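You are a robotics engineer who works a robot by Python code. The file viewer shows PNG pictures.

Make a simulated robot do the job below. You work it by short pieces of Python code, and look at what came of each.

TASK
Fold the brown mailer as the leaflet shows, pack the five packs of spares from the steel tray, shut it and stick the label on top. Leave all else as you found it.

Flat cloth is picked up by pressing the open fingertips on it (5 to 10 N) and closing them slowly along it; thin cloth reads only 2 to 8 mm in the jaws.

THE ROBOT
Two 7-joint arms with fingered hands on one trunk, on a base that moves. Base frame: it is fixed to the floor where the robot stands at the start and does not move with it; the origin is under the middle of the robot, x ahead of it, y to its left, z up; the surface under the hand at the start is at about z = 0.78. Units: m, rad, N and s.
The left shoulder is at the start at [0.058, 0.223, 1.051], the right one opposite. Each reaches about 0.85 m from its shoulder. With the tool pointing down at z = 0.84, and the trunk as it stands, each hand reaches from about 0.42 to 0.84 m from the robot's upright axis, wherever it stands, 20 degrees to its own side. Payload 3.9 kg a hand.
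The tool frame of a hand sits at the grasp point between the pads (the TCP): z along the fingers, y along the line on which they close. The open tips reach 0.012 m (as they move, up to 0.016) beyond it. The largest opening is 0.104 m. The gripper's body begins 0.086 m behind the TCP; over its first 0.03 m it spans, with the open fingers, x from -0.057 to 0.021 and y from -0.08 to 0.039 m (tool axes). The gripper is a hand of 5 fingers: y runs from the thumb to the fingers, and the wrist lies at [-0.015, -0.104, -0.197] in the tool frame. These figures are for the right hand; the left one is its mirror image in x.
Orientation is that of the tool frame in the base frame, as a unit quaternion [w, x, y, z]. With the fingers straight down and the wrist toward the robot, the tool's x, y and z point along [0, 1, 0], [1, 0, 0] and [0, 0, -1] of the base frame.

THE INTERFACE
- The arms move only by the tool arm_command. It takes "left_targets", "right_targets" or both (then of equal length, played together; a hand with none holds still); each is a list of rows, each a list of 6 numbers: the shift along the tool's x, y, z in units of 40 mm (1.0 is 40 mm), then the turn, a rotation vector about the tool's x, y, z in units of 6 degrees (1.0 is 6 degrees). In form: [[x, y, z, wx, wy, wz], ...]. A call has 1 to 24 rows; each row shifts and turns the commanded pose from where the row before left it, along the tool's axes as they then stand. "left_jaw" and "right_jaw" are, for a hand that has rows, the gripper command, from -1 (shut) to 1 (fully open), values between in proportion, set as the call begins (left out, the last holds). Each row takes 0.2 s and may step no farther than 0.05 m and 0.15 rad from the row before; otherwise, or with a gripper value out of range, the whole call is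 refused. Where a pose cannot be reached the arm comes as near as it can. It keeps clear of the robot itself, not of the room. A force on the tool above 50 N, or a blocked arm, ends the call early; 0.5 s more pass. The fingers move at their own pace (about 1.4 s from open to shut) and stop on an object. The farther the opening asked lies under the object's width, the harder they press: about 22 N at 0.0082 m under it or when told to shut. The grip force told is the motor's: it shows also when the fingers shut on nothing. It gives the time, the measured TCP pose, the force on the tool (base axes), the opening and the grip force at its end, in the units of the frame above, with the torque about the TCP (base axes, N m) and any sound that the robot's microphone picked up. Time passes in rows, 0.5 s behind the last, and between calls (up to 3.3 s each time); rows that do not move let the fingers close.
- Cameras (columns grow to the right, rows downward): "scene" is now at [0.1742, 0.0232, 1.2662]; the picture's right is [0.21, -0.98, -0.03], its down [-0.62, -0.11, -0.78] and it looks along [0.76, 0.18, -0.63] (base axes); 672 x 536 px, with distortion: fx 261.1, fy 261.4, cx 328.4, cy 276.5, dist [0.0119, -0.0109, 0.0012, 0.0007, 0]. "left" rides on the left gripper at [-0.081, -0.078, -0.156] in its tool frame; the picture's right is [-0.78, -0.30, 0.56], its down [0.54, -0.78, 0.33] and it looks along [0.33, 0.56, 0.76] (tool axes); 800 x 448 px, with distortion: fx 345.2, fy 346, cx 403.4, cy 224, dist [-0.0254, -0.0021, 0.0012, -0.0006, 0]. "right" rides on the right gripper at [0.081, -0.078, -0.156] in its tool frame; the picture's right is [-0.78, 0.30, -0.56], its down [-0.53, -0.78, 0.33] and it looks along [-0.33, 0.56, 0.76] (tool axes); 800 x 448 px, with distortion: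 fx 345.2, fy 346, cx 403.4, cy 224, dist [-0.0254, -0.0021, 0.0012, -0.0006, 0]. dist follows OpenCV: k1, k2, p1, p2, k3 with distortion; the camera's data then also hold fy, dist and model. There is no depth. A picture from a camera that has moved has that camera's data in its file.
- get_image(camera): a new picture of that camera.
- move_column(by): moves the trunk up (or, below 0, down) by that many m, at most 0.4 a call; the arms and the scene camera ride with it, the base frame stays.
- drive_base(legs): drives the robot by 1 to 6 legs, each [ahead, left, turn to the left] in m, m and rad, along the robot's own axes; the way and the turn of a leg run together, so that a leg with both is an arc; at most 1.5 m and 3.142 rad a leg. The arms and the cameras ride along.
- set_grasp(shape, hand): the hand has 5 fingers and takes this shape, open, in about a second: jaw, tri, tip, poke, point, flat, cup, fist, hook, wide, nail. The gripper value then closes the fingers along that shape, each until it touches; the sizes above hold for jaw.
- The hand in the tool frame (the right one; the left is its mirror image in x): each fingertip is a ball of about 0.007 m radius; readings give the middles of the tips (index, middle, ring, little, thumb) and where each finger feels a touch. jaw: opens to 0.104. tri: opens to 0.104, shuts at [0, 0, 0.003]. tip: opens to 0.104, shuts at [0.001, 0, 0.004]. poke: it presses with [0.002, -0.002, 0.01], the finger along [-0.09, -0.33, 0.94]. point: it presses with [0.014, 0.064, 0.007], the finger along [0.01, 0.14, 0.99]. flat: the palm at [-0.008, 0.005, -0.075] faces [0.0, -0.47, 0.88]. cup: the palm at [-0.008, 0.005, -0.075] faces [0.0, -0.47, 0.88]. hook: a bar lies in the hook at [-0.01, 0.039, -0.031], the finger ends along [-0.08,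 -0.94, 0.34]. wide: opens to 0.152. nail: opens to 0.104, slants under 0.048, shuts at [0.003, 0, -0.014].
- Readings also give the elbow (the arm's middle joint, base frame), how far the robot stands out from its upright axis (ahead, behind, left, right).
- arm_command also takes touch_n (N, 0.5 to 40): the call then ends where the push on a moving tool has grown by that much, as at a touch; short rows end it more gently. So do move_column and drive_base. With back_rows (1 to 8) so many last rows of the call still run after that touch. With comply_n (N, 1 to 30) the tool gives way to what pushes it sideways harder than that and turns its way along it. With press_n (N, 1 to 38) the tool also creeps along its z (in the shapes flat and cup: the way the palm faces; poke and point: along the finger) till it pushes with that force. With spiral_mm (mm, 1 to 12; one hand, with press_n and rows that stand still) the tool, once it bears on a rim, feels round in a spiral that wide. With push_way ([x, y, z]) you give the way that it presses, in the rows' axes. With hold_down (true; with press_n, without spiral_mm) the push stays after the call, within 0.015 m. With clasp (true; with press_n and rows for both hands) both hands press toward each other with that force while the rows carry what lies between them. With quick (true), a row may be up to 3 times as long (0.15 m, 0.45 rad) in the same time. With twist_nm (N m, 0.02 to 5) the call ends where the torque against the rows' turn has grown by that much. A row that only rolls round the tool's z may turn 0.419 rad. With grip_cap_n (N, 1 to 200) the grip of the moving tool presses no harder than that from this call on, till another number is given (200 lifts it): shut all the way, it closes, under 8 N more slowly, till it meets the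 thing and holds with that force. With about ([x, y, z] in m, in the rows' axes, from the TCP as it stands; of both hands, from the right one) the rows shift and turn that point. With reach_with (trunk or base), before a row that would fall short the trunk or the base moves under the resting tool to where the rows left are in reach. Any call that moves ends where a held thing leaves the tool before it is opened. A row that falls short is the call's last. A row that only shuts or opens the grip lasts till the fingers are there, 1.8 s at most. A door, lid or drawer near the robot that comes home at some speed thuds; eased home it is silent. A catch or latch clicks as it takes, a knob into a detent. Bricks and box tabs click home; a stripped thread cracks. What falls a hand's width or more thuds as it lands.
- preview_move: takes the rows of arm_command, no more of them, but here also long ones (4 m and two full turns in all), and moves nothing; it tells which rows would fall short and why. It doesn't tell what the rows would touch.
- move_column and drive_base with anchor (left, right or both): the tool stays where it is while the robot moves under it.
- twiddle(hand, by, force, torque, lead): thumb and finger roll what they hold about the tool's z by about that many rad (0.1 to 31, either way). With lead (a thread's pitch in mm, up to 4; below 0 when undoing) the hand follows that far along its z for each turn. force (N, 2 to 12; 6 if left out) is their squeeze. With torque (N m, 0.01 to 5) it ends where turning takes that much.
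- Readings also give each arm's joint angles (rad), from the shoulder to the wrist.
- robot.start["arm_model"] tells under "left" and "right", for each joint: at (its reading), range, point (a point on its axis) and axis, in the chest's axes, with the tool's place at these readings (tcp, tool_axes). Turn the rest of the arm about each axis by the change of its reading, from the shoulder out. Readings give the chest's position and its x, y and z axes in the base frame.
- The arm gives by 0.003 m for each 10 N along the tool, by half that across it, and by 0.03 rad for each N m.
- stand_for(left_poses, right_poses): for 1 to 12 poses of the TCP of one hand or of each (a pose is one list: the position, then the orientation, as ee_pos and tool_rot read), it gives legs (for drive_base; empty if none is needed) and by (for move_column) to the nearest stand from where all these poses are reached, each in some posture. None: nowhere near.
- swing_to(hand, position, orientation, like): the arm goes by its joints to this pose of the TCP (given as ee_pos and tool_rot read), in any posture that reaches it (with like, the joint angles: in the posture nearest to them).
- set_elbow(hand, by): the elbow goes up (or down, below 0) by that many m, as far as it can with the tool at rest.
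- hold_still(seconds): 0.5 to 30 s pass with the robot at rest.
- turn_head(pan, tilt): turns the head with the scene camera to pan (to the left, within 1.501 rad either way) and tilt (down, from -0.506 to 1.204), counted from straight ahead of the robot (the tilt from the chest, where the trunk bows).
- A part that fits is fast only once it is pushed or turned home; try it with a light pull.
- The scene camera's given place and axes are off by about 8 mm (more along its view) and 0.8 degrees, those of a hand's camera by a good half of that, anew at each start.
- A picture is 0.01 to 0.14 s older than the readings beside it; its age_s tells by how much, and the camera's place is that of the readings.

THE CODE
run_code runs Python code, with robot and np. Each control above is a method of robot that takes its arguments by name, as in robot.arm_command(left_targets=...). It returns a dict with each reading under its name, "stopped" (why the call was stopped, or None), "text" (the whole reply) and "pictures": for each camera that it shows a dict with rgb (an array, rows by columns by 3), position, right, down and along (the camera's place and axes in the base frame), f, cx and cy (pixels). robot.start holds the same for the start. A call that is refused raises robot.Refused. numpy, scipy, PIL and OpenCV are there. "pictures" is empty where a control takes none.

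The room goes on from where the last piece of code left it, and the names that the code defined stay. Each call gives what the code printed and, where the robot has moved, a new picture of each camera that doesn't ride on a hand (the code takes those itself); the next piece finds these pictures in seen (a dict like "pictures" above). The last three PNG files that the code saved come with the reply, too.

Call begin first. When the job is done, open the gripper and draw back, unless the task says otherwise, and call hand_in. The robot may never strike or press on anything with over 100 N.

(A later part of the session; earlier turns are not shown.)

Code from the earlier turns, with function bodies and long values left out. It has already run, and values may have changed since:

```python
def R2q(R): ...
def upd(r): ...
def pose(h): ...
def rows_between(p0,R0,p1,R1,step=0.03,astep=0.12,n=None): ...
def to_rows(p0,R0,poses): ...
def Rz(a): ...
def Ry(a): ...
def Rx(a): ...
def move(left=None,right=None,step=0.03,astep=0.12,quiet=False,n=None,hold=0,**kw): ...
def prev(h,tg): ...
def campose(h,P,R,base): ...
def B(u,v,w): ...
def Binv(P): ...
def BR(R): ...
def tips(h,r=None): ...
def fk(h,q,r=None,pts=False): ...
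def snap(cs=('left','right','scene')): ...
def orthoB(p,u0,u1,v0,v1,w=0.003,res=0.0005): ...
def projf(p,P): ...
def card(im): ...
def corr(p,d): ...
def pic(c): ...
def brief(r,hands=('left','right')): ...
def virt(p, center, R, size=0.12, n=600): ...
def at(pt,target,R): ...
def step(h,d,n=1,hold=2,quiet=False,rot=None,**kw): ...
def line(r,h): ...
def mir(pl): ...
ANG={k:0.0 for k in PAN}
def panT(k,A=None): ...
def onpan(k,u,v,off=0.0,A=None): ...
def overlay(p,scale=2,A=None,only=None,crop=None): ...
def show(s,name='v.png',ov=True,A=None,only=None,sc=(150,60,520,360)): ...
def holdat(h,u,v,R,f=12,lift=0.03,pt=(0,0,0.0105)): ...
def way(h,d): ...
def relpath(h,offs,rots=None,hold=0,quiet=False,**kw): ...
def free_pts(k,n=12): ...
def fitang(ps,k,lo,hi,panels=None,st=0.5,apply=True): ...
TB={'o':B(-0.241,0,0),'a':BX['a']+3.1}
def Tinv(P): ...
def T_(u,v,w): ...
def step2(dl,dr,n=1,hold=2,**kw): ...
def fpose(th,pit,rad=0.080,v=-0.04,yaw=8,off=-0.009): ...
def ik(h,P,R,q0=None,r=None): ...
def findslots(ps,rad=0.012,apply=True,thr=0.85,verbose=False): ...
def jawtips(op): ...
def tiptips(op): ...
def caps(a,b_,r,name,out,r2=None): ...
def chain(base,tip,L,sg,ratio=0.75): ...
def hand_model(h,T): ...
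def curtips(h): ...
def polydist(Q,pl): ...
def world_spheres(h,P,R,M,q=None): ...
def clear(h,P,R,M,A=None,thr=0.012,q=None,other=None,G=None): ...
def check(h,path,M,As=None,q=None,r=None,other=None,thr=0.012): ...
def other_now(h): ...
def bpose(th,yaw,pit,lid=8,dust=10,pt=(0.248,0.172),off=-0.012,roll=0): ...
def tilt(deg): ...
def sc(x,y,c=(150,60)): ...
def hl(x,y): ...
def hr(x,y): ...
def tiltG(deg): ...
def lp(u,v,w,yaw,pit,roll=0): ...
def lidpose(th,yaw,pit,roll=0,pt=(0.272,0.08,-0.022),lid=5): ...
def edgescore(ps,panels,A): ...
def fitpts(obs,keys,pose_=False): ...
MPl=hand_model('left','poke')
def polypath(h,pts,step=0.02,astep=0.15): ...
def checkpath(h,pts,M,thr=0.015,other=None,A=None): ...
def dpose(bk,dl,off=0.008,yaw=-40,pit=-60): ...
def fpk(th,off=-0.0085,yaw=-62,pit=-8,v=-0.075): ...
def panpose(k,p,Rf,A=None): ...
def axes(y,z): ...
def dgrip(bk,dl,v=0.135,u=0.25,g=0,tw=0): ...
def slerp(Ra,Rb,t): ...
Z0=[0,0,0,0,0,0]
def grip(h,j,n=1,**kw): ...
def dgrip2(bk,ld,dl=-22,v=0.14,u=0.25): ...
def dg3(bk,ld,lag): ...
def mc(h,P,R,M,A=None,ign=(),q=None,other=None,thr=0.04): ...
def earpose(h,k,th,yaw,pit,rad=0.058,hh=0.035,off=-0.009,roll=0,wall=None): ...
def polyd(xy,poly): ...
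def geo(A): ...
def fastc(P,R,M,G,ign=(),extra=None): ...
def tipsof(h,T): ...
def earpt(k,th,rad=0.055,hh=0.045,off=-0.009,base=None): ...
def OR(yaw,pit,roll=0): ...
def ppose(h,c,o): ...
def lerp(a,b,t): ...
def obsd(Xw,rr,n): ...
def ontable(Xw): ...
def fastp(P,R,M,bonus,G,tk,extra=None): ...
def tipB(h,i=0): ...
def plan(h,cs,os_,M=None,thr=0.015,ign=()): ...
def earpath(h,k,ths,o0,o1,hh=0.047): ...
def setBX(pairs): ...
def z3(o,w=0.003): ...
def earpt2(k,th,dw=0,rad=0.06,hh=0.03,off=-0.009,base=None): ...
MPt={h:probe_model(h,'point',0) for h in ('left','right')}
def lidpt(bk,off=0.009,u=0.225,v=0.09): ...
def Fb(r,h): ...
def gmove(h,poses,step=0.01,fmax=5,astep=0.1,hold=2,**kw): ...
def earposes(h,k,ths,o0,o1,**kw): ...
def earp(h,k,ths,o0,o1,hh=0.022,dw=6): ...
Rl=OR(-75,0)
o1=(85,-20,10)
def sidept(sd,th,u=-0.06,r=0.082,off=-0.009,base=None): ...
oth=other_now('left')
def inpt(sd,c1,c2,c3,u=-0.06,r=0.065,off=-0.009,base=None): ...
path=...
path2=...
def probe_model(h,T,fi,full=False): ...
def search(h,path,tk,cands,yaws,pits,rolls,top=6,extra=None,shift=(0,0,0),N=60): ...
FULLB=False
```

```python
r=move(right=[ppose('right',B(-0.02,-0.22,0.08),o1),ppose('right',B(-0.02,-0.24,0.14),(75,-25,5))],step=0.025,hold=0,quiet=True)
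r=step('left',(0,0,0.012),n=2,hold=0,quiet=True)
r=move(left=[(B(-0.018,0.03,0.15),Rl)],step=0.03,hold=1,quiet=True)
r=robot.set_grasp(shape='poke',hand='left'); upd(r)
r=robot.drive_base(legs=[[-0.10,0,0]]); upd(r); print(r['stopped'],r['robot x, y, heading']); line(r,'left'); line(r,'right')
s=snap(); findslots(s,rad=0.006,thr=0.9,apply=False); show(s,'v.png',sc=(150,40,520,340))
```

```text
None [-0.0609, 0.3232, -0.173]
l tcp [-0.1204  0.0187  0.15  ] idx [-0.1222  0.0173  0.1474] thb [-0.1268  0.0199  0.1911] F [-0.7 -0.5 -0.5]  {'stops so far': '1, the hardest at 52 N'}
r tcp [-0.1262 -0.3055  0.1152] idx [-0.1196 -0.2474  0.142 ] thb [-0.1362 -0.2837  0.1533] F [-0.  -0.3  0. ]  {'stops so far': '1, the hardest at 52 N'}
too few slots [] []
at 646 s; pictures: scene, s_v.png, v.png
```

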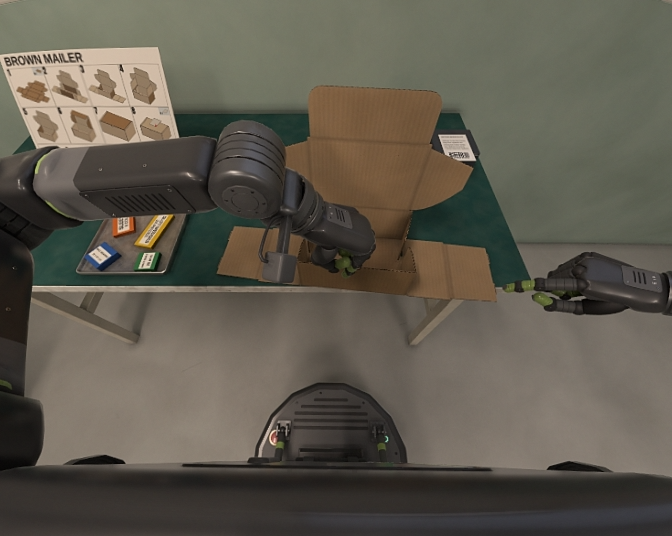

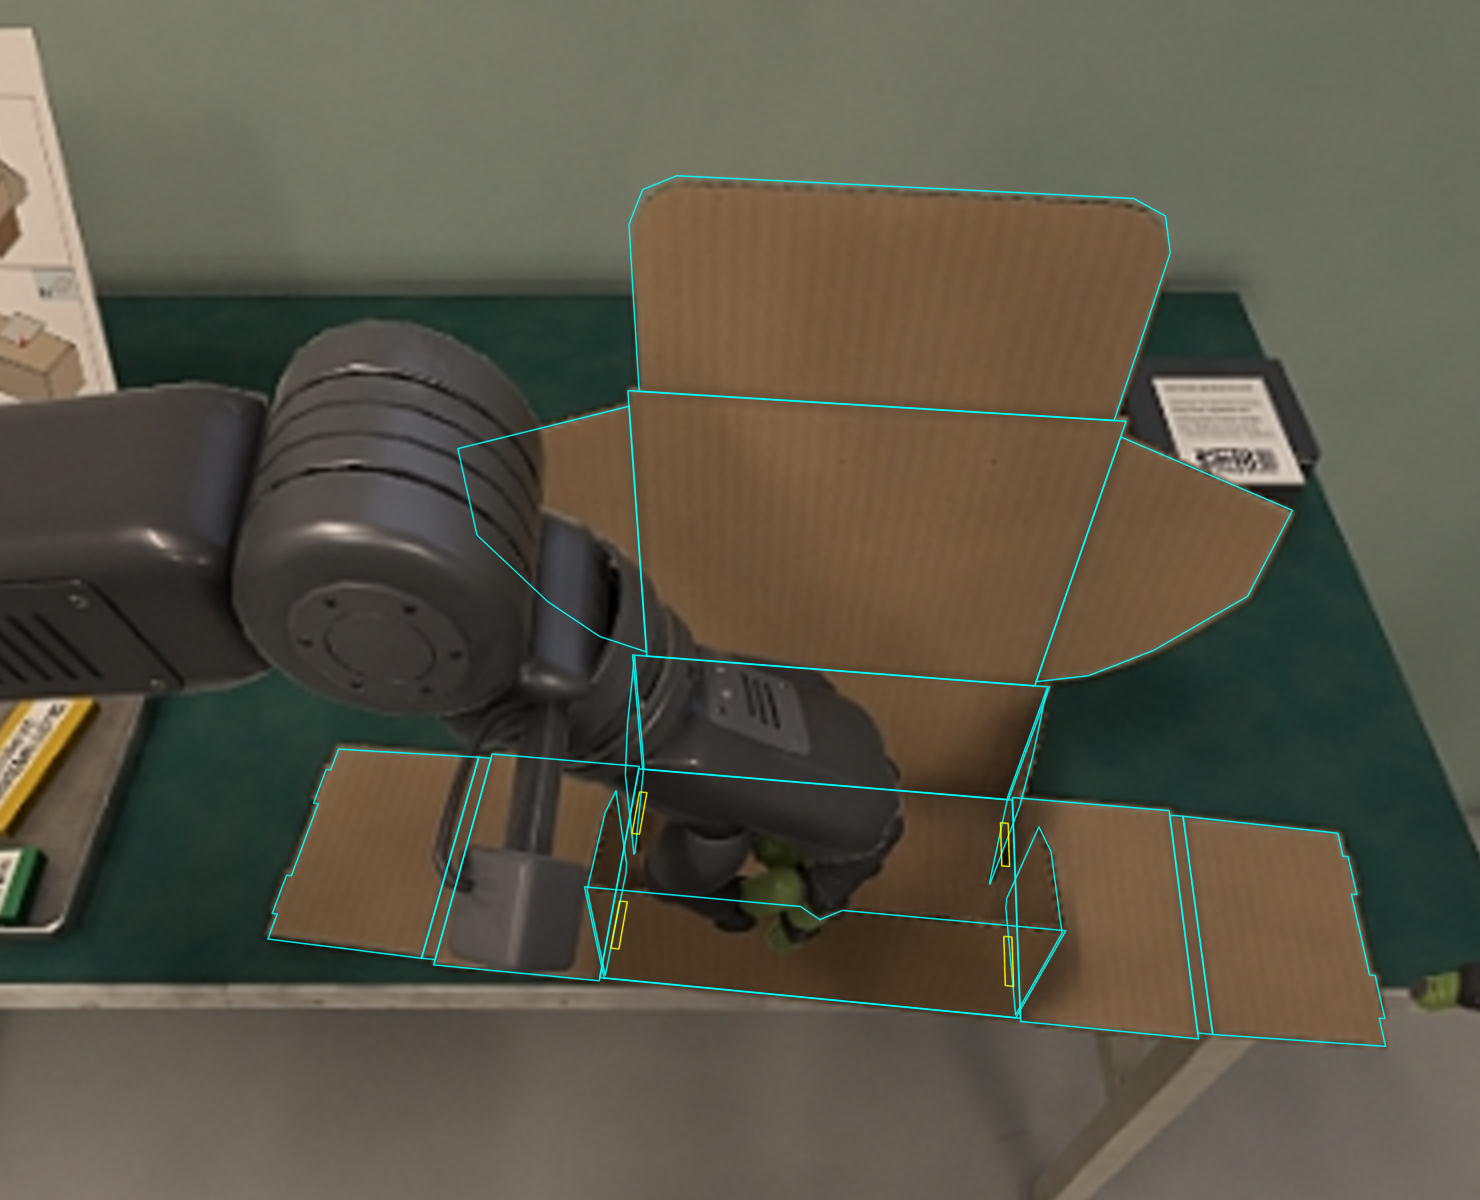

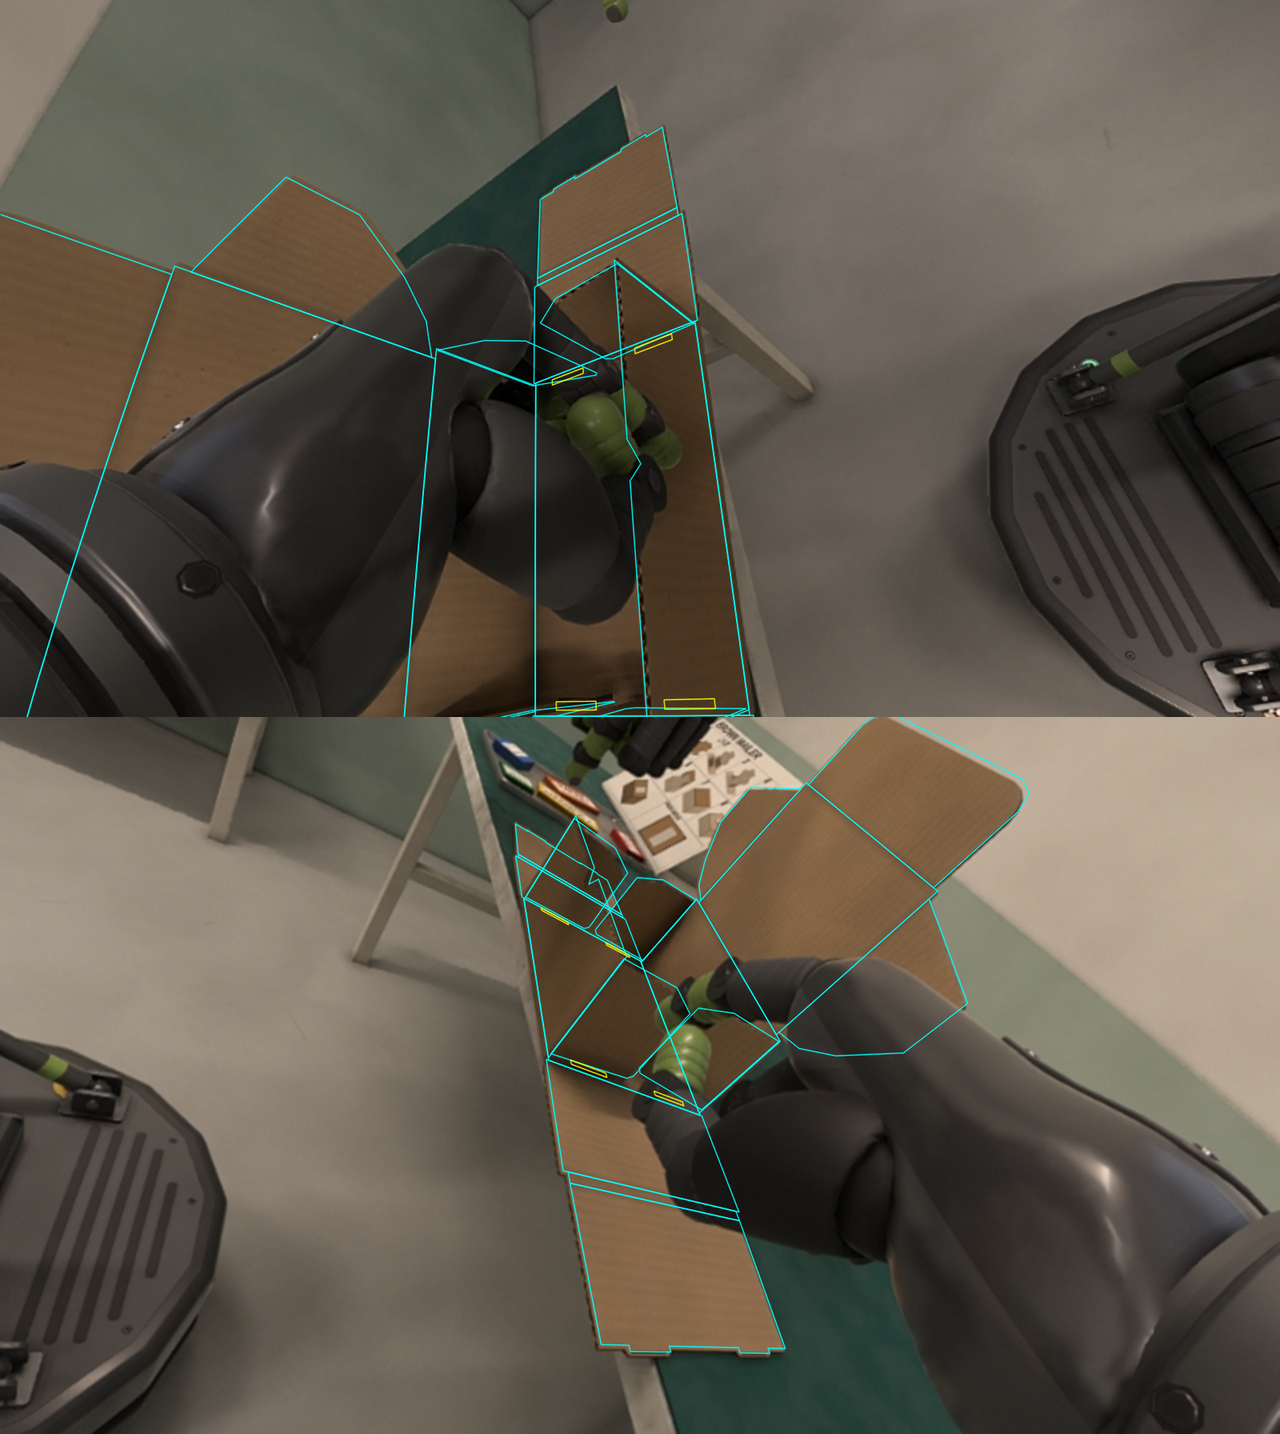

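```python
Rl=OR(-82,0)
ptsL=[(B(-0.015,0.045,0.15),Rl),(B(-0.015,0.045,0.025),Rl)]
n=checkpath('left',ptsL,MPl,thr=0.008,other=other_now('right'),A=dict(ANG,oR=90,sR=45,iR=45))
print(clear('left',B(-0.015,0.045,0.013),Rl,MPl,A=dict(ANG,oR=90,sR=45,iR=45),thr=0.025))
if n==0:
    r=move(left=ptsL,step=0.025,hold=1,quiet=True)
    r=step('left',(0,0,-0.016),n=4,hold=0,touch_n=2,quiet=True)
    r=robot.arm_command(left_targets=[Z0]*10,press_n=18,hold_down=True); upd(r); line(r,'left'); print(r['stopped'])
oth=other_now('left')
FULLB=True
path=[(B(-0.10,-0.29,-0.012),dict(ANG)),inpt('R',0,0,0,u=-0.058),inpt('R',8,4,4,u=-0.056),inpt('R',20,8,8,u=-0.045),inpt('R',40,15,15,u=-0.04)]
search('right',path,['iR'],[('pointR',0)],range(0,106,15),(-45,-55,-65,-75),(-60,-30,0,30,60),top=14,extra=oth)
FULLB=False
print(r['right_joint angles'])
```

```text
path checked, 0 remarks; end q [ 1.33  0.52 -1.5   1.66  1.57 -0.92 -0.5 ]
index3/base:-0 index3/table:2 thumb1/efL:13 index2/base:14 thumb2/efL:18 thumb1/ebL:23 palm/iR:24
l tcp [-0.0136  0.0455  0.0136] idx [-0.0162  0.0459  0.0108] thb [-0.0203  0.0481  0.0546] F [-1.2 -3.6 15.4]  {'left_still pressing with': 18, 'left_touch': [[-0.0055, 0.0044, 0.0104], None, None, None, None], 'stops so far': '1, the hardest at 52 N'}
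None
pointR 0 (7.1, 0, -45, -30, 'index2/iR@3') [ 0.9  1.5 -2.2  2.1  1.6  1.2 -0.9] [ 1.1  1.7 -1.9  2.5  2.1  0.8 -1.3]
  (ik failures 59 )
[1.52, 1.874, -1.765, 2.037, 2.635, -0.909, -1.55]
at 652 s; pictures: scene
```

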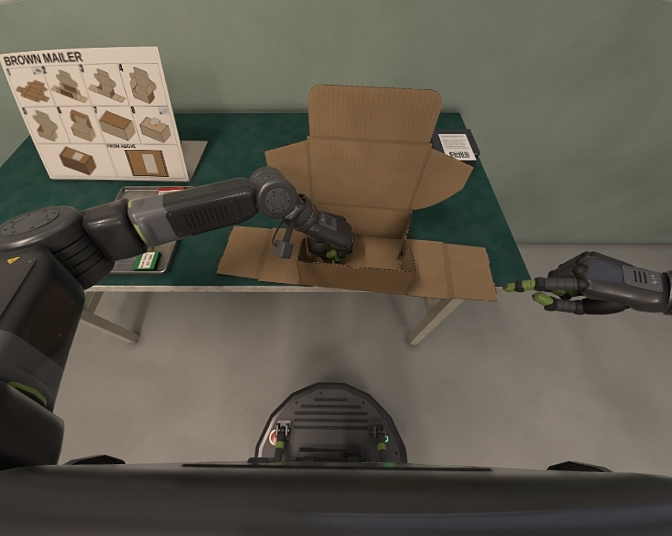

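```python
ik0=globals().get('ik0',ik)
def ikm(h,P,R,q0=None):
    qc=np.array(r[h+'_joint angles']) if q0 is None else np.array(q0)
    best=ik0(h,P,R,qc)
    if best[1]+0.1*best[2]<0.0005: return best
    for q in ([1,1.3,-2,1.9,1.2,1.2,-1.0],[1,1.2,-1.6,2,-0.8,0.8,1.5],[1,1.2,-1.5,1.9,2.3,-1,-1],[1.2,1,-1.5,2,1.2,-0.9,0]):
        o=ik0(h,P,R,np.array(q,float))
        if o[1]+0.1*o[2]<best[1]+0.1*best[2]: best=o
        if best[1]+0.1*best[2]<0.0005: break
    return best
def search(h,path,tk,cands,yaws,pits,rolls,top=6,extra=None,shift=(0,0,0),N=60):
    Gs=[geo(A) for c,A in path]; sh=Rz(TB['a'])@np.array(shift,float)
    for (T,fi) in cands:
        M,t,bo=probe_model(h,T,fi); res=[]
        for yaw in yaws:
            for pit in pits:
                for ro in rolls:
                    R=OR(yaw,pit,ro); w=(9,'')
                    for i,((c,A),G) in enumerate(zip(path,Gs)):
                        m=fastp(c-R@t,R,M,bo,G,tk,extra)
                        if m[0]<w[0]: w=(m[0],m[1]+'@%d'%i)
                        if w[0]<-0.002: break
                    res.append((float(round(w[0]*1000,1)),yaw,pit,ro,str(w[1])))
        res.sort(reverse=True); k=0; bad=0
        for x in res[:N]:
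            R=OR(*x[1:4]); qs=[]
            q,e1,e2=ikm(h,path[0][0]-R@t-sh,R); e=e1+0.1*e2; qs.append(np.round(q,1))
            if e<0.002:
                q,e1,e2=ik0(h,path[-1][0]-R@t-sh,R,q); e=max(e,e1+0.1*e2); qs.append(np.round(q,1))
            if e<0.002:
                print(T if isinstance(T,str) else 'custom',fi,x,qs[0],qs[1]); k+=1
                if k>=top: break
            else: bad+=1
        print('  (ik failures',bad,')')
FULLB=True
search('right',path,['iR'],[('pointR',0)],range(0,106,15),(-45,-55,-65,-75),(-60,-30,0,30,60),top=20,extra=oth)
FULLB=False
```

```text
pointR 0 (11.0, 60, -75, 30, 'index3/table@1') [ 0.7  1.1 -2.1  1.3  1.2  1.8  0.5] [ 1.   1.4 -2.   1.9  1.1  1.3  0.4]
pointR 0 (11.0, 45, -75, 30, 'index3/table@1') [ 0.6  1.1 -2.1  1.4  1.4  1.8  0.2] [ 0.8  1.3 -1.9  2.   1.4  1.4  0. ]
pointR 0 (11.0, 45, -75, 0, 'index3/table@1') [ 0.7  1.  -2.1  1.1  1.2  1.8  0. ] [ 1.   1.3 -2.   1.8  1.1  1.4 -0. ]
pointR 0 (11.0, 30, -75, 0, 'index3/table@1') [ 0.6  1.1 -2.   1.3  1.3  1.8 -0.2] [ 0.8  1.3 -1.9  1.9  1.3  1.4 -0.4]
pointR 0 (11.0, 30, -75, -30, 'index3/table@1') [ 0.7  1.1 -2.1  1.3  1.1  1.7 -0.5] [ 1.   1.5 -1.9  1.8  1.   1.2 -0.4]
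pointR 0 (11.0, 15, -75, -30, 'index3/table@1') [ 0.7  1.2 -2.1  1.4  1.2  1.7 -0.7] [ 0.9  1.5 -1.9  2.   1.3  1.2 -0.8]
pointR 0 (11.0, 0, -75, -30, 'index3/table@1') [ 0.6  1.1 -2.   1.6  1.4  1.8 -0.9] [ 0.8  1.4 -1.9  2.1  1.5  1.4 -1.2]
pointR 0 (11.0, 0, -75, -60, 'index3/table@1') [ 0.8  1.4 -2.1  1.7  1.2  1.4 -1.2] [ 1.   1.7 -1.9  2.2  1.4  0.9 -1.3]
pointR 0 (10.7, 15, -75, -60, 'index2/iR@1') [ 0.9  1.4 -2.1  1.6  1.   1.4 -1. ] [ 1.1  1.7 -1.8  2.   0.9  0.9 -0.8]
pointR 0 (10.6, 90, -75, 60, 'thumb3/iR@1') [ 1.   1.2 -2.4  1.3  1.   1.6  1.1] [ 1.3  1.5 -2.2  1.8  0.7  1.   1.3]
pointR 0 (10.5, 60, -75, 60, 'thumb3/iR@4') [ 0.7  1.2 -2.2  1.7  1.4  1.5  0.6] [ 0.9  1.5 -2.   2.2  1.5  1.1  0.4]
pointR 0 (10.3, 75, -75, 60, 'index2/iR@1') [ 0.8  1.2 -2.3  1.5  1.1  1.5  0.9] [ 1.1  1.5 -2.1  2.   1.1  1.   0.9]
pointR 0 (10.3, 30, -75, -60, 'index2/iR@1') [ 1.   1.3 -2.2  1.4  0.7  1.5 -0.7] [ 1.2  1.6 -1.9  1.8  0.5  1.  -0.4]
pointR 0 (9.9, 15, -75, 0, 'thumb3/iR@4') [ 0.5  1.  -2.   1.5  1.5  1.9 -0.4] [ 0.7  1.3 -1.9  2.   1.5  1.5 -0.7]
pointR 0 (9.3, 15, -65, 0, 'thumb3/iR@4') [ 0.6  1.1 -2.   1.7  1.5  1.7 -0.5] [ 0.8  1.4 -1.9  2.2  1.6  1.4 -0.8]
pointR 0 (9.3, 0, -65, -30, 'index2/iR@2') [ 0.6  1.3 -2.1  1.8  1.5  1.6 -0.9] [ 0.9  1.5 -1.9  2.3  1.6  1.2 -1.2]
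pointR 0 (9.2, 45, -65, 0, 'index2/iR@1') [ 0.8  1.2 -2.2  1.3  1.1  1.6 -0. ] [ 1.1  1.5 -2.   1.9  1.   1.1  0. ]
pointR 0 (9.2, 30, -65, 0, 'index2/iR@1') [ 0.7  1.2 -2.1  1.5  1.3  1.6 -0.2] [ 0.9  1.5 -1.9  2.1  1.4  1.2 -0.4]
pointR 0 (9.1, 45, -65, 30, 'index2/iR@1') [ 0.7  1.2 -2.1  1.6  1.4  1.6  0.1] [ 0.9  1.5 -2.   2.1  1.5  1.1 -0. ]
pointR 0 (9.1, 15, -65, -30, 'index2/iR@1') [ 0.7  1.3 -2.1  1.6  1.2  1.5 -0.7] [ 1.   1.6 -1.9  2.1  1.3  1.  -0.8]
  (ik failures 0 )
at 652 s; pictures: none, as the robot has not moved
```

```python
oS=(45,-68,12)
pre=[ppose('right',B(-0.13,-0.29,0.08),(60,-45,8)),ppose('right',B(-0.12,-0.295,0.0),oS),ppose('right',B(-0.10,-0.295,-0.016),oS)]
lift=[inpt('R',0,0,0,u=-0.060,off=-0.014),inpt('R',3,2,2,u=-0.058),inpt('R',10,5,5,u=-0.055),inpt('R',20,8,8,u=-0.048),inpt('R',35,13,13,u=-0.042),inpt('R',50,16,16,u=-0.04)]
ppl=[ppose('right',c,oS) for c,A in lift]
x=prev('right',pre+ppl)
q=ikm('right',*pre[-1])[0]; print(np.round(q,2))
for (P,R),(c,A) in zip(ppl,lift):
    q=ik0('right',P,R,q)[0]; print(np.round(q,1),clear('right',P,R,MPt['right'][0],A=A,q=q,thr=0.015))
```

```text
right hand would fall short: row 2, 3, 4, 5, 6, 7, 8, 9 (row 2: joint 2, 3 at its end (1 is at the shoulder); short by 0.072 m and 0.367 rad; another posture of the arm reaches the last pose; with reach_with the robot looks for a place from which the rows are in reach)
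right fingertips at the last pose, as now bent (base frame): [[0.283, 0.013, 0.926], [0.217, -0.034, 0.879], [0.217, -0.05, 0.876], [0.219, -0.063, 0.875], [0.246, 0.004, 0.908]]
[ 0.68  1.12 -2.13  1.34  1.23  1.7   0.09]
[ 0.7  1.1 -2.1  1.3  1.2  1.6  0.1] index2/iR:1 index3/iR:2 index1/iR:12 index3/table:13
[ 0.8  1.2 -2.1  1.4  1.2  1.6  0.1] index2/iR:-2 index3/iR:-2 index1/iR:10 index3/table:12
[ 0.8  1.2 -2.1  1.5  1.2  1.5  0.1] index2/iR:0 index3/iR:1 index1/iR:11
[ 0.9  1.3 -2.1  1.7  1.2  1.4  0.1] index3/iR:1 index2/iR:4 index1/iR:13
[ 1.   1.4 -2.   1.9  1.2  1.3  0. ] index3/iR:1 index2/iR:8
[ 1.   1.4 -2.   2.   1.3  1.1 -0.1] index3/iR:1 index2/iR:11
at 652 s; pictures: scene
```

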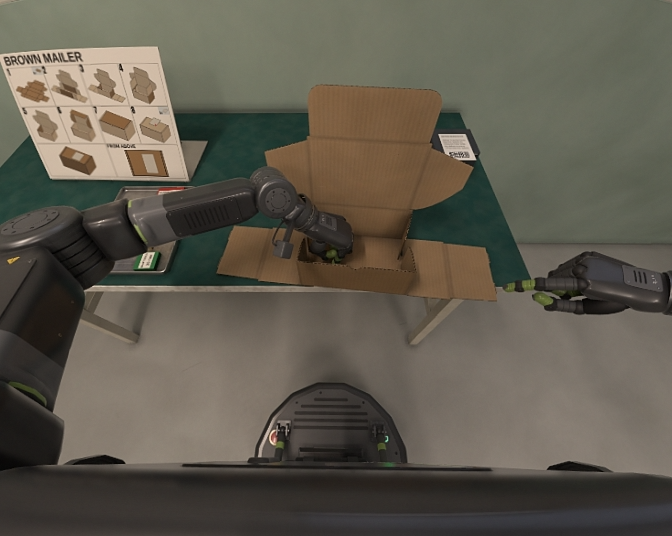

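```python
import inspect
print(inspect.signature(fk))
def swingcheck(h,q1,M,n=14,thr=0.05):
    q0=np.array(r[h+'_joint angles']); bad=0
    for t in np.linspace(0,1,n):
        q=q0+(np.array(q1)-q0)*t; o=fk(h,q); P,R=o[0],o[1]
        c=clear(h,P,R,M,q=q,thr=thr,other=other_now('left' if h=='right' else 'right'))
        print(np.round(t,2),np.round(Tinv(P),2),c); bad+=bool(c)
    return bad
def swing(h,P,R,q):
    global r
    r=robot.swing_to(hand=h,position=[float(x) for x in P],orientation=[float(x) for x in R2q(R)],like=[float(x) for x in q]); upd(r); print(r['stopped'],np.round(r[h+'_joint angles'],2)); return r
r=move(right=[ppose('right',B(-0.16,-0.33,0.15),(65,-35,8))],step=0.03,hold=1,quiet=True); print(r['right_joint angles'])
Pq,Rq=ppose('right',B(-0.16,-0.33,0.12),oS)
qq=ik0('right',Pq,Rq,np.array([1,1.4,-2,2,1.3,1.1,0.]))[0]; print(np.round(qq,2))
bad=swingcheck('right',qq,MPt['right'][0])
if bad==0: swing('right',Pq,Rq,qq)
```

```text
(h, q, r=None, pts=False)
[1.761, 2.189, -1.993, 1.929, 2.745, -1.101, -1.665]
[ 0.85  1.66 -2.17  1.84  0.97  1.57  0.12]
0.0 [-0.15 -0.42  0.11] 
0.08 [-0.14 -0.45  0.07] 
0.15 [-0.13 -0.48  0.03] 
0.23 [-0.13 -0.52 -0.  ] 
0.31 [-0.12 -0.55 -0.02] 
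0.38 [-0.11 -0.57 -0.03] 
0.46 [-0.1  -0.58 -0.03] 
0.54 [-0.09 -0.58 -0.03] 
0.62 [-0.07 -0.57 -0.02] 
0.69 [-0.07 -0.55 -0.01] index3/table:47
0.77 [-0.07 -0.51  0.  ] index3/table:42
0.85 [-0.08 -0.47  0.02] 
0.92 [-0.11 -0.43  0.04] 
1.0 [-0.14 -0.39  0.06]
at 654 s; pictures: scene
```

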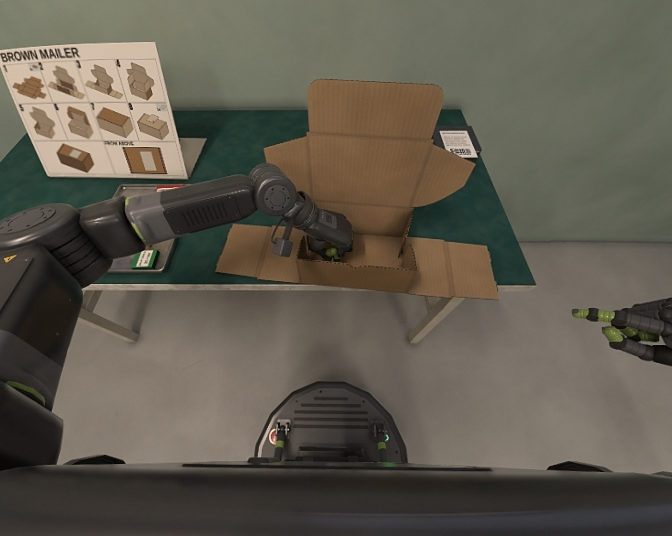

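```python
Pq,Rq=ppose('right',B(-0.19,-0.33,0.16),oS)
qq=ik0('right',Pq,Rq,np.array([1,1.4,-2,2,1.3,1.1,0.]))[0]; print(np.round(qq,2))
bad=swingcheck('right',qq,MPt['right'][0],n=9)
if bad==0:
    swing('right',Pq,Rq,qq); line(r,'left')
    pre=[ppose('right',B(-0.13,-0.295,0.0),oS),ppose('right',B(-0.10,-0.295,-0.016),oS)]
    x=prev('right',pre+ppl)
```

```text
[ 0.83  1.82 -2.15  1.97  0.89  1.55  0.14]
0.0 [-0.15 -0.42  0.11] 
0.12 [-0.14 -0.47  0.04] 
0.25 [-0.14 -0.52 -0.  ] 
0.38 [-0.13 -0.56 -0.02] 
0.5 [-0.11 -0.58 -0.02] 
0.62 [-0.1  -0.56 -0.  ] 
0.75 [-0.1  -0.52  0.02] 
0.88 [-0.12 -0.45  0.06] 
1.0 [-0.17 -0.38  0.1 ] 
None [ 0.78  1.81 -2.12  1.96  0.9   1.57  0.14]
l tcp [-0.0142  0.0459  0.0137] idx [-0.0161  0.0437  0.0098] thb [-0.021   0.0483  0.0547] F [-4.1  2.  19.4]  {'left_still pressing with': 18, 'left_touch': [[-0.0047, 0.0069, 0.011], None, None, None, None], 'stops so far': '1, the hardest at 52 N'}
every row is in reach
right fingertips at the last pose, as now bent (base frame): [[0.281, 0.013, 0.927], [0.216, -0.034, 0.88], [0.216, -0.05, 0.877], [0.218, -0.063, 0.876], [0.244, 0.005, 0.908]]
at 658 s; pictures: scene
```

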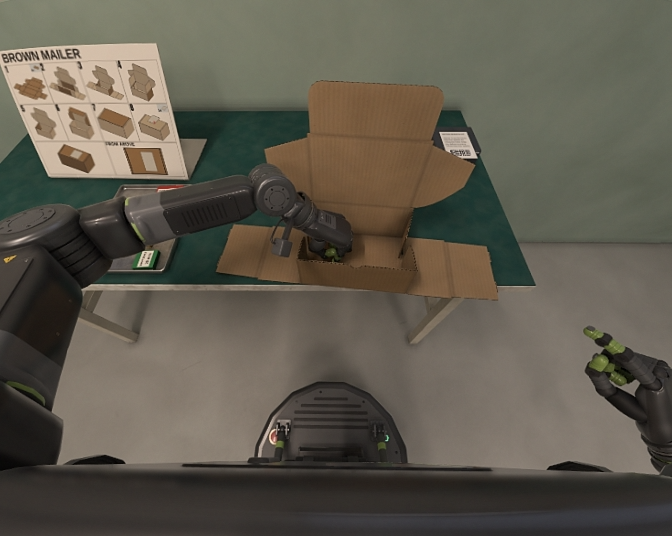

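```python
r=move(right=pre,step=0.025,hold=2,quiet=True); print(r['stopped'],tipB('right'))
r=gmove('right',ppl[:1],fmax=3)
s=snap(); show(s,'v.png',sc=(180,60,550,360))
```

```text
None [-0.09946407 -0.29397013 -0.01506249]
ok  idx [-0.0618 -0.2857 -0.0113] thb [-0.095 -0.304 -0.03 ] Fbox [0. 0. 0.] touch [] []
at 663 s; pictures: scene, s_v.png, v.png
```

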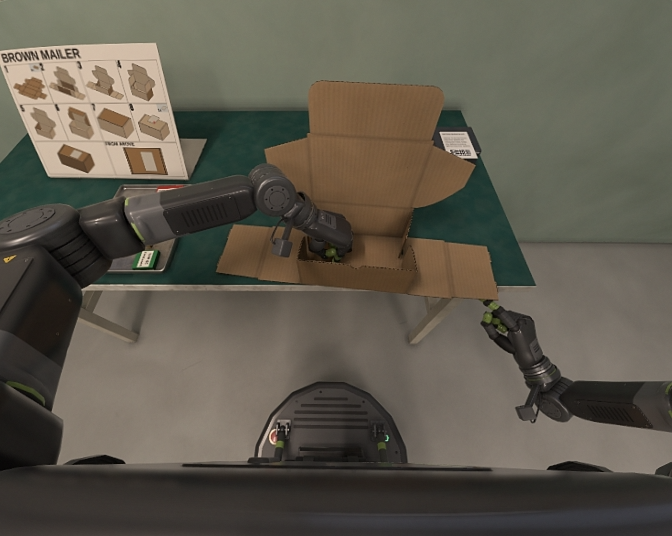

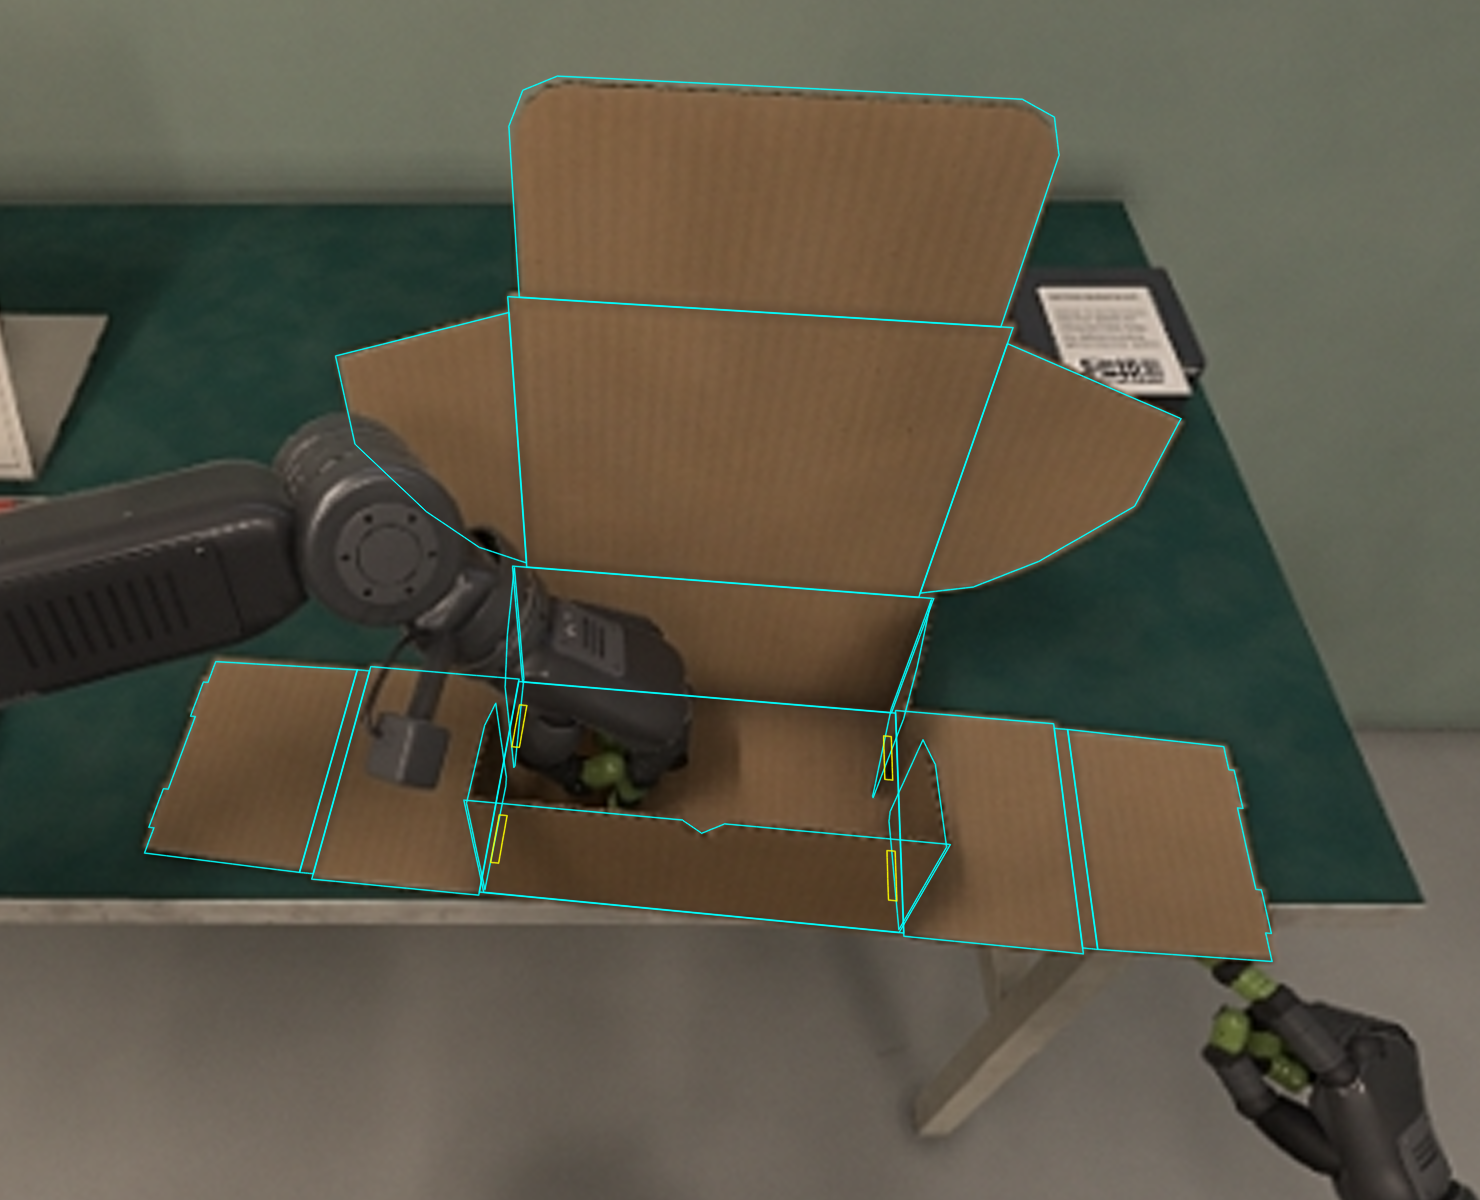

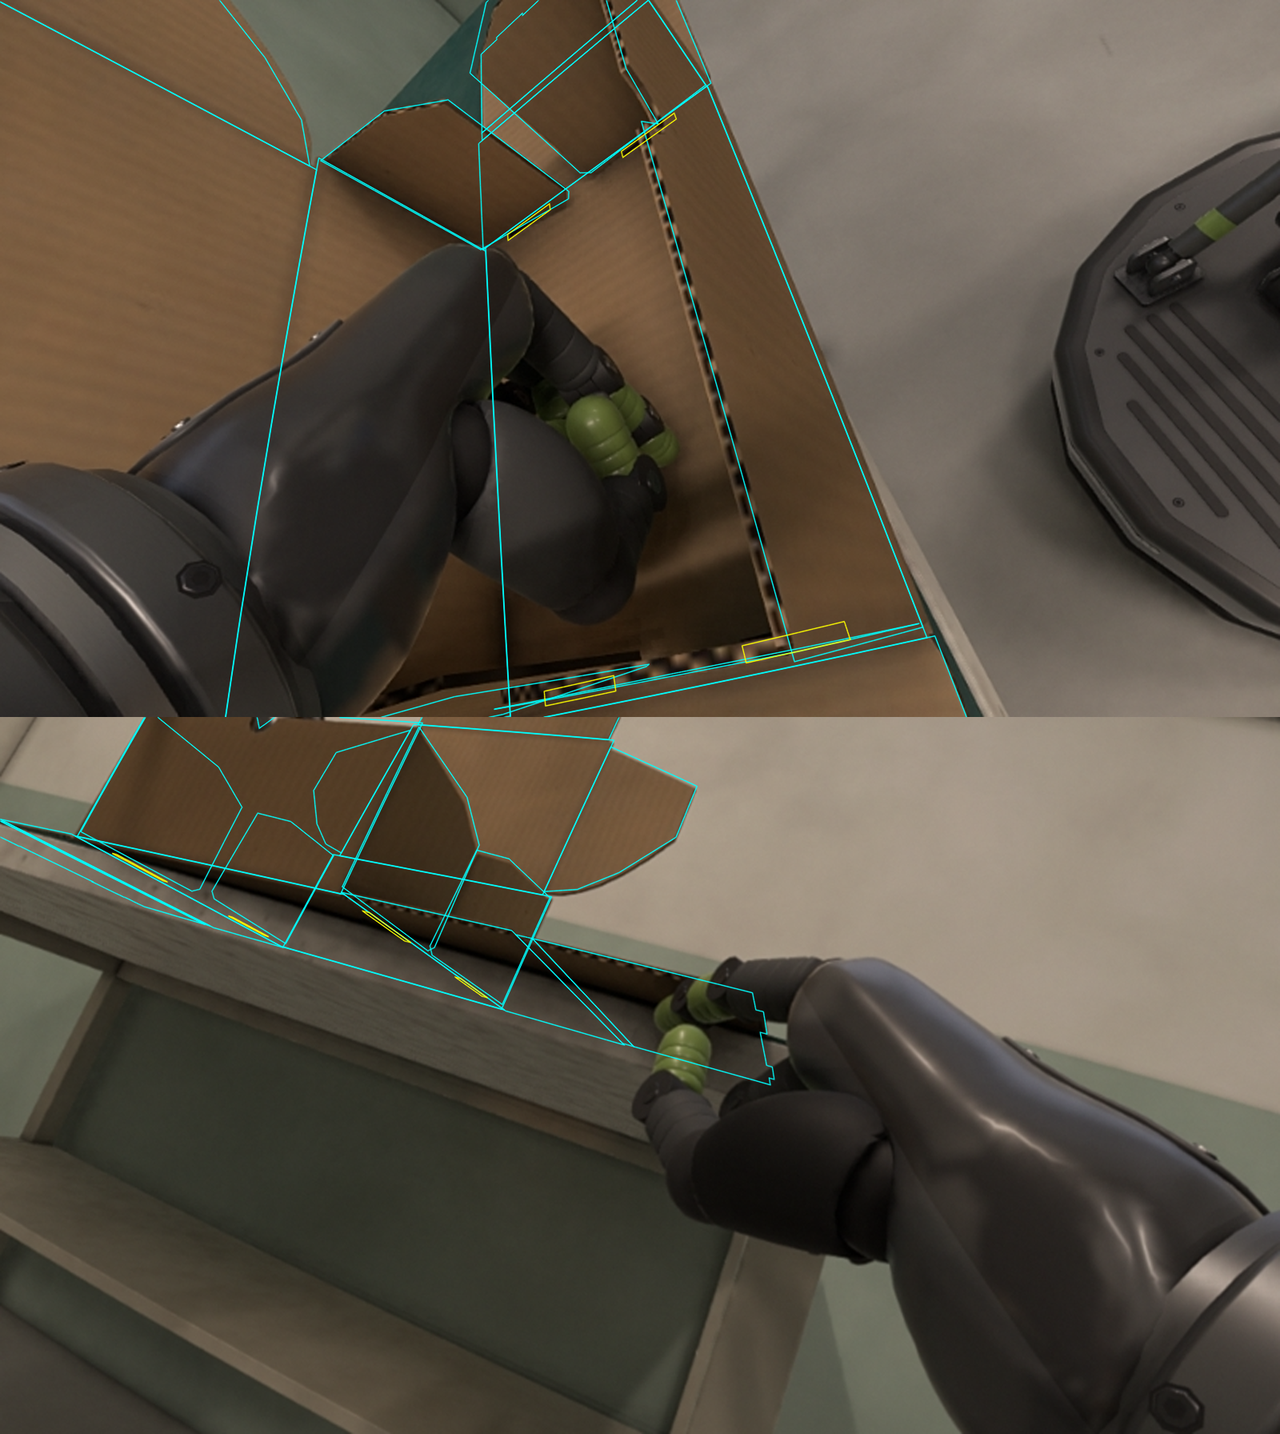

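```python
r=gmove('right',ppl[1:3],fmax=4,hold=0)
if not r['stopped']: r=gmove('right',ppl[3:5],fmax=4)
line(r,'left')
s=snap(); ANG.update(oR=35,sR=13,iR=13)
show(s,'v.png',sc=(180,60,550,360))
```

```text
ok  idx [-0.0557 -0.2801  0.0309] thb [-0.089 -0.298  0.014] Fbox [ 0.5 -0.4 -0.4] touch [0] []
ok  idx [-0.0373 -0.2445  0.1146] thb [-0.071 -0.262  0.097] Fbox [-0.4 -1.3 -0.7] touch [0] []
l tcp [-0.0141  0.0457  0.0137] idx [-0.016   0.0435  0.0098] thb [-0.0208  0.0482  0.0547] F [-3.6  1.4 19.4]  {'left_still pressing with': 18, 'left_touch': [[-0.0057, 0.007, 0.0112], None, None, None, None], 'stops so far': '1, the hardest at 52 N'}
at 670 s; pictures: scene, s_v.png, v.png
```

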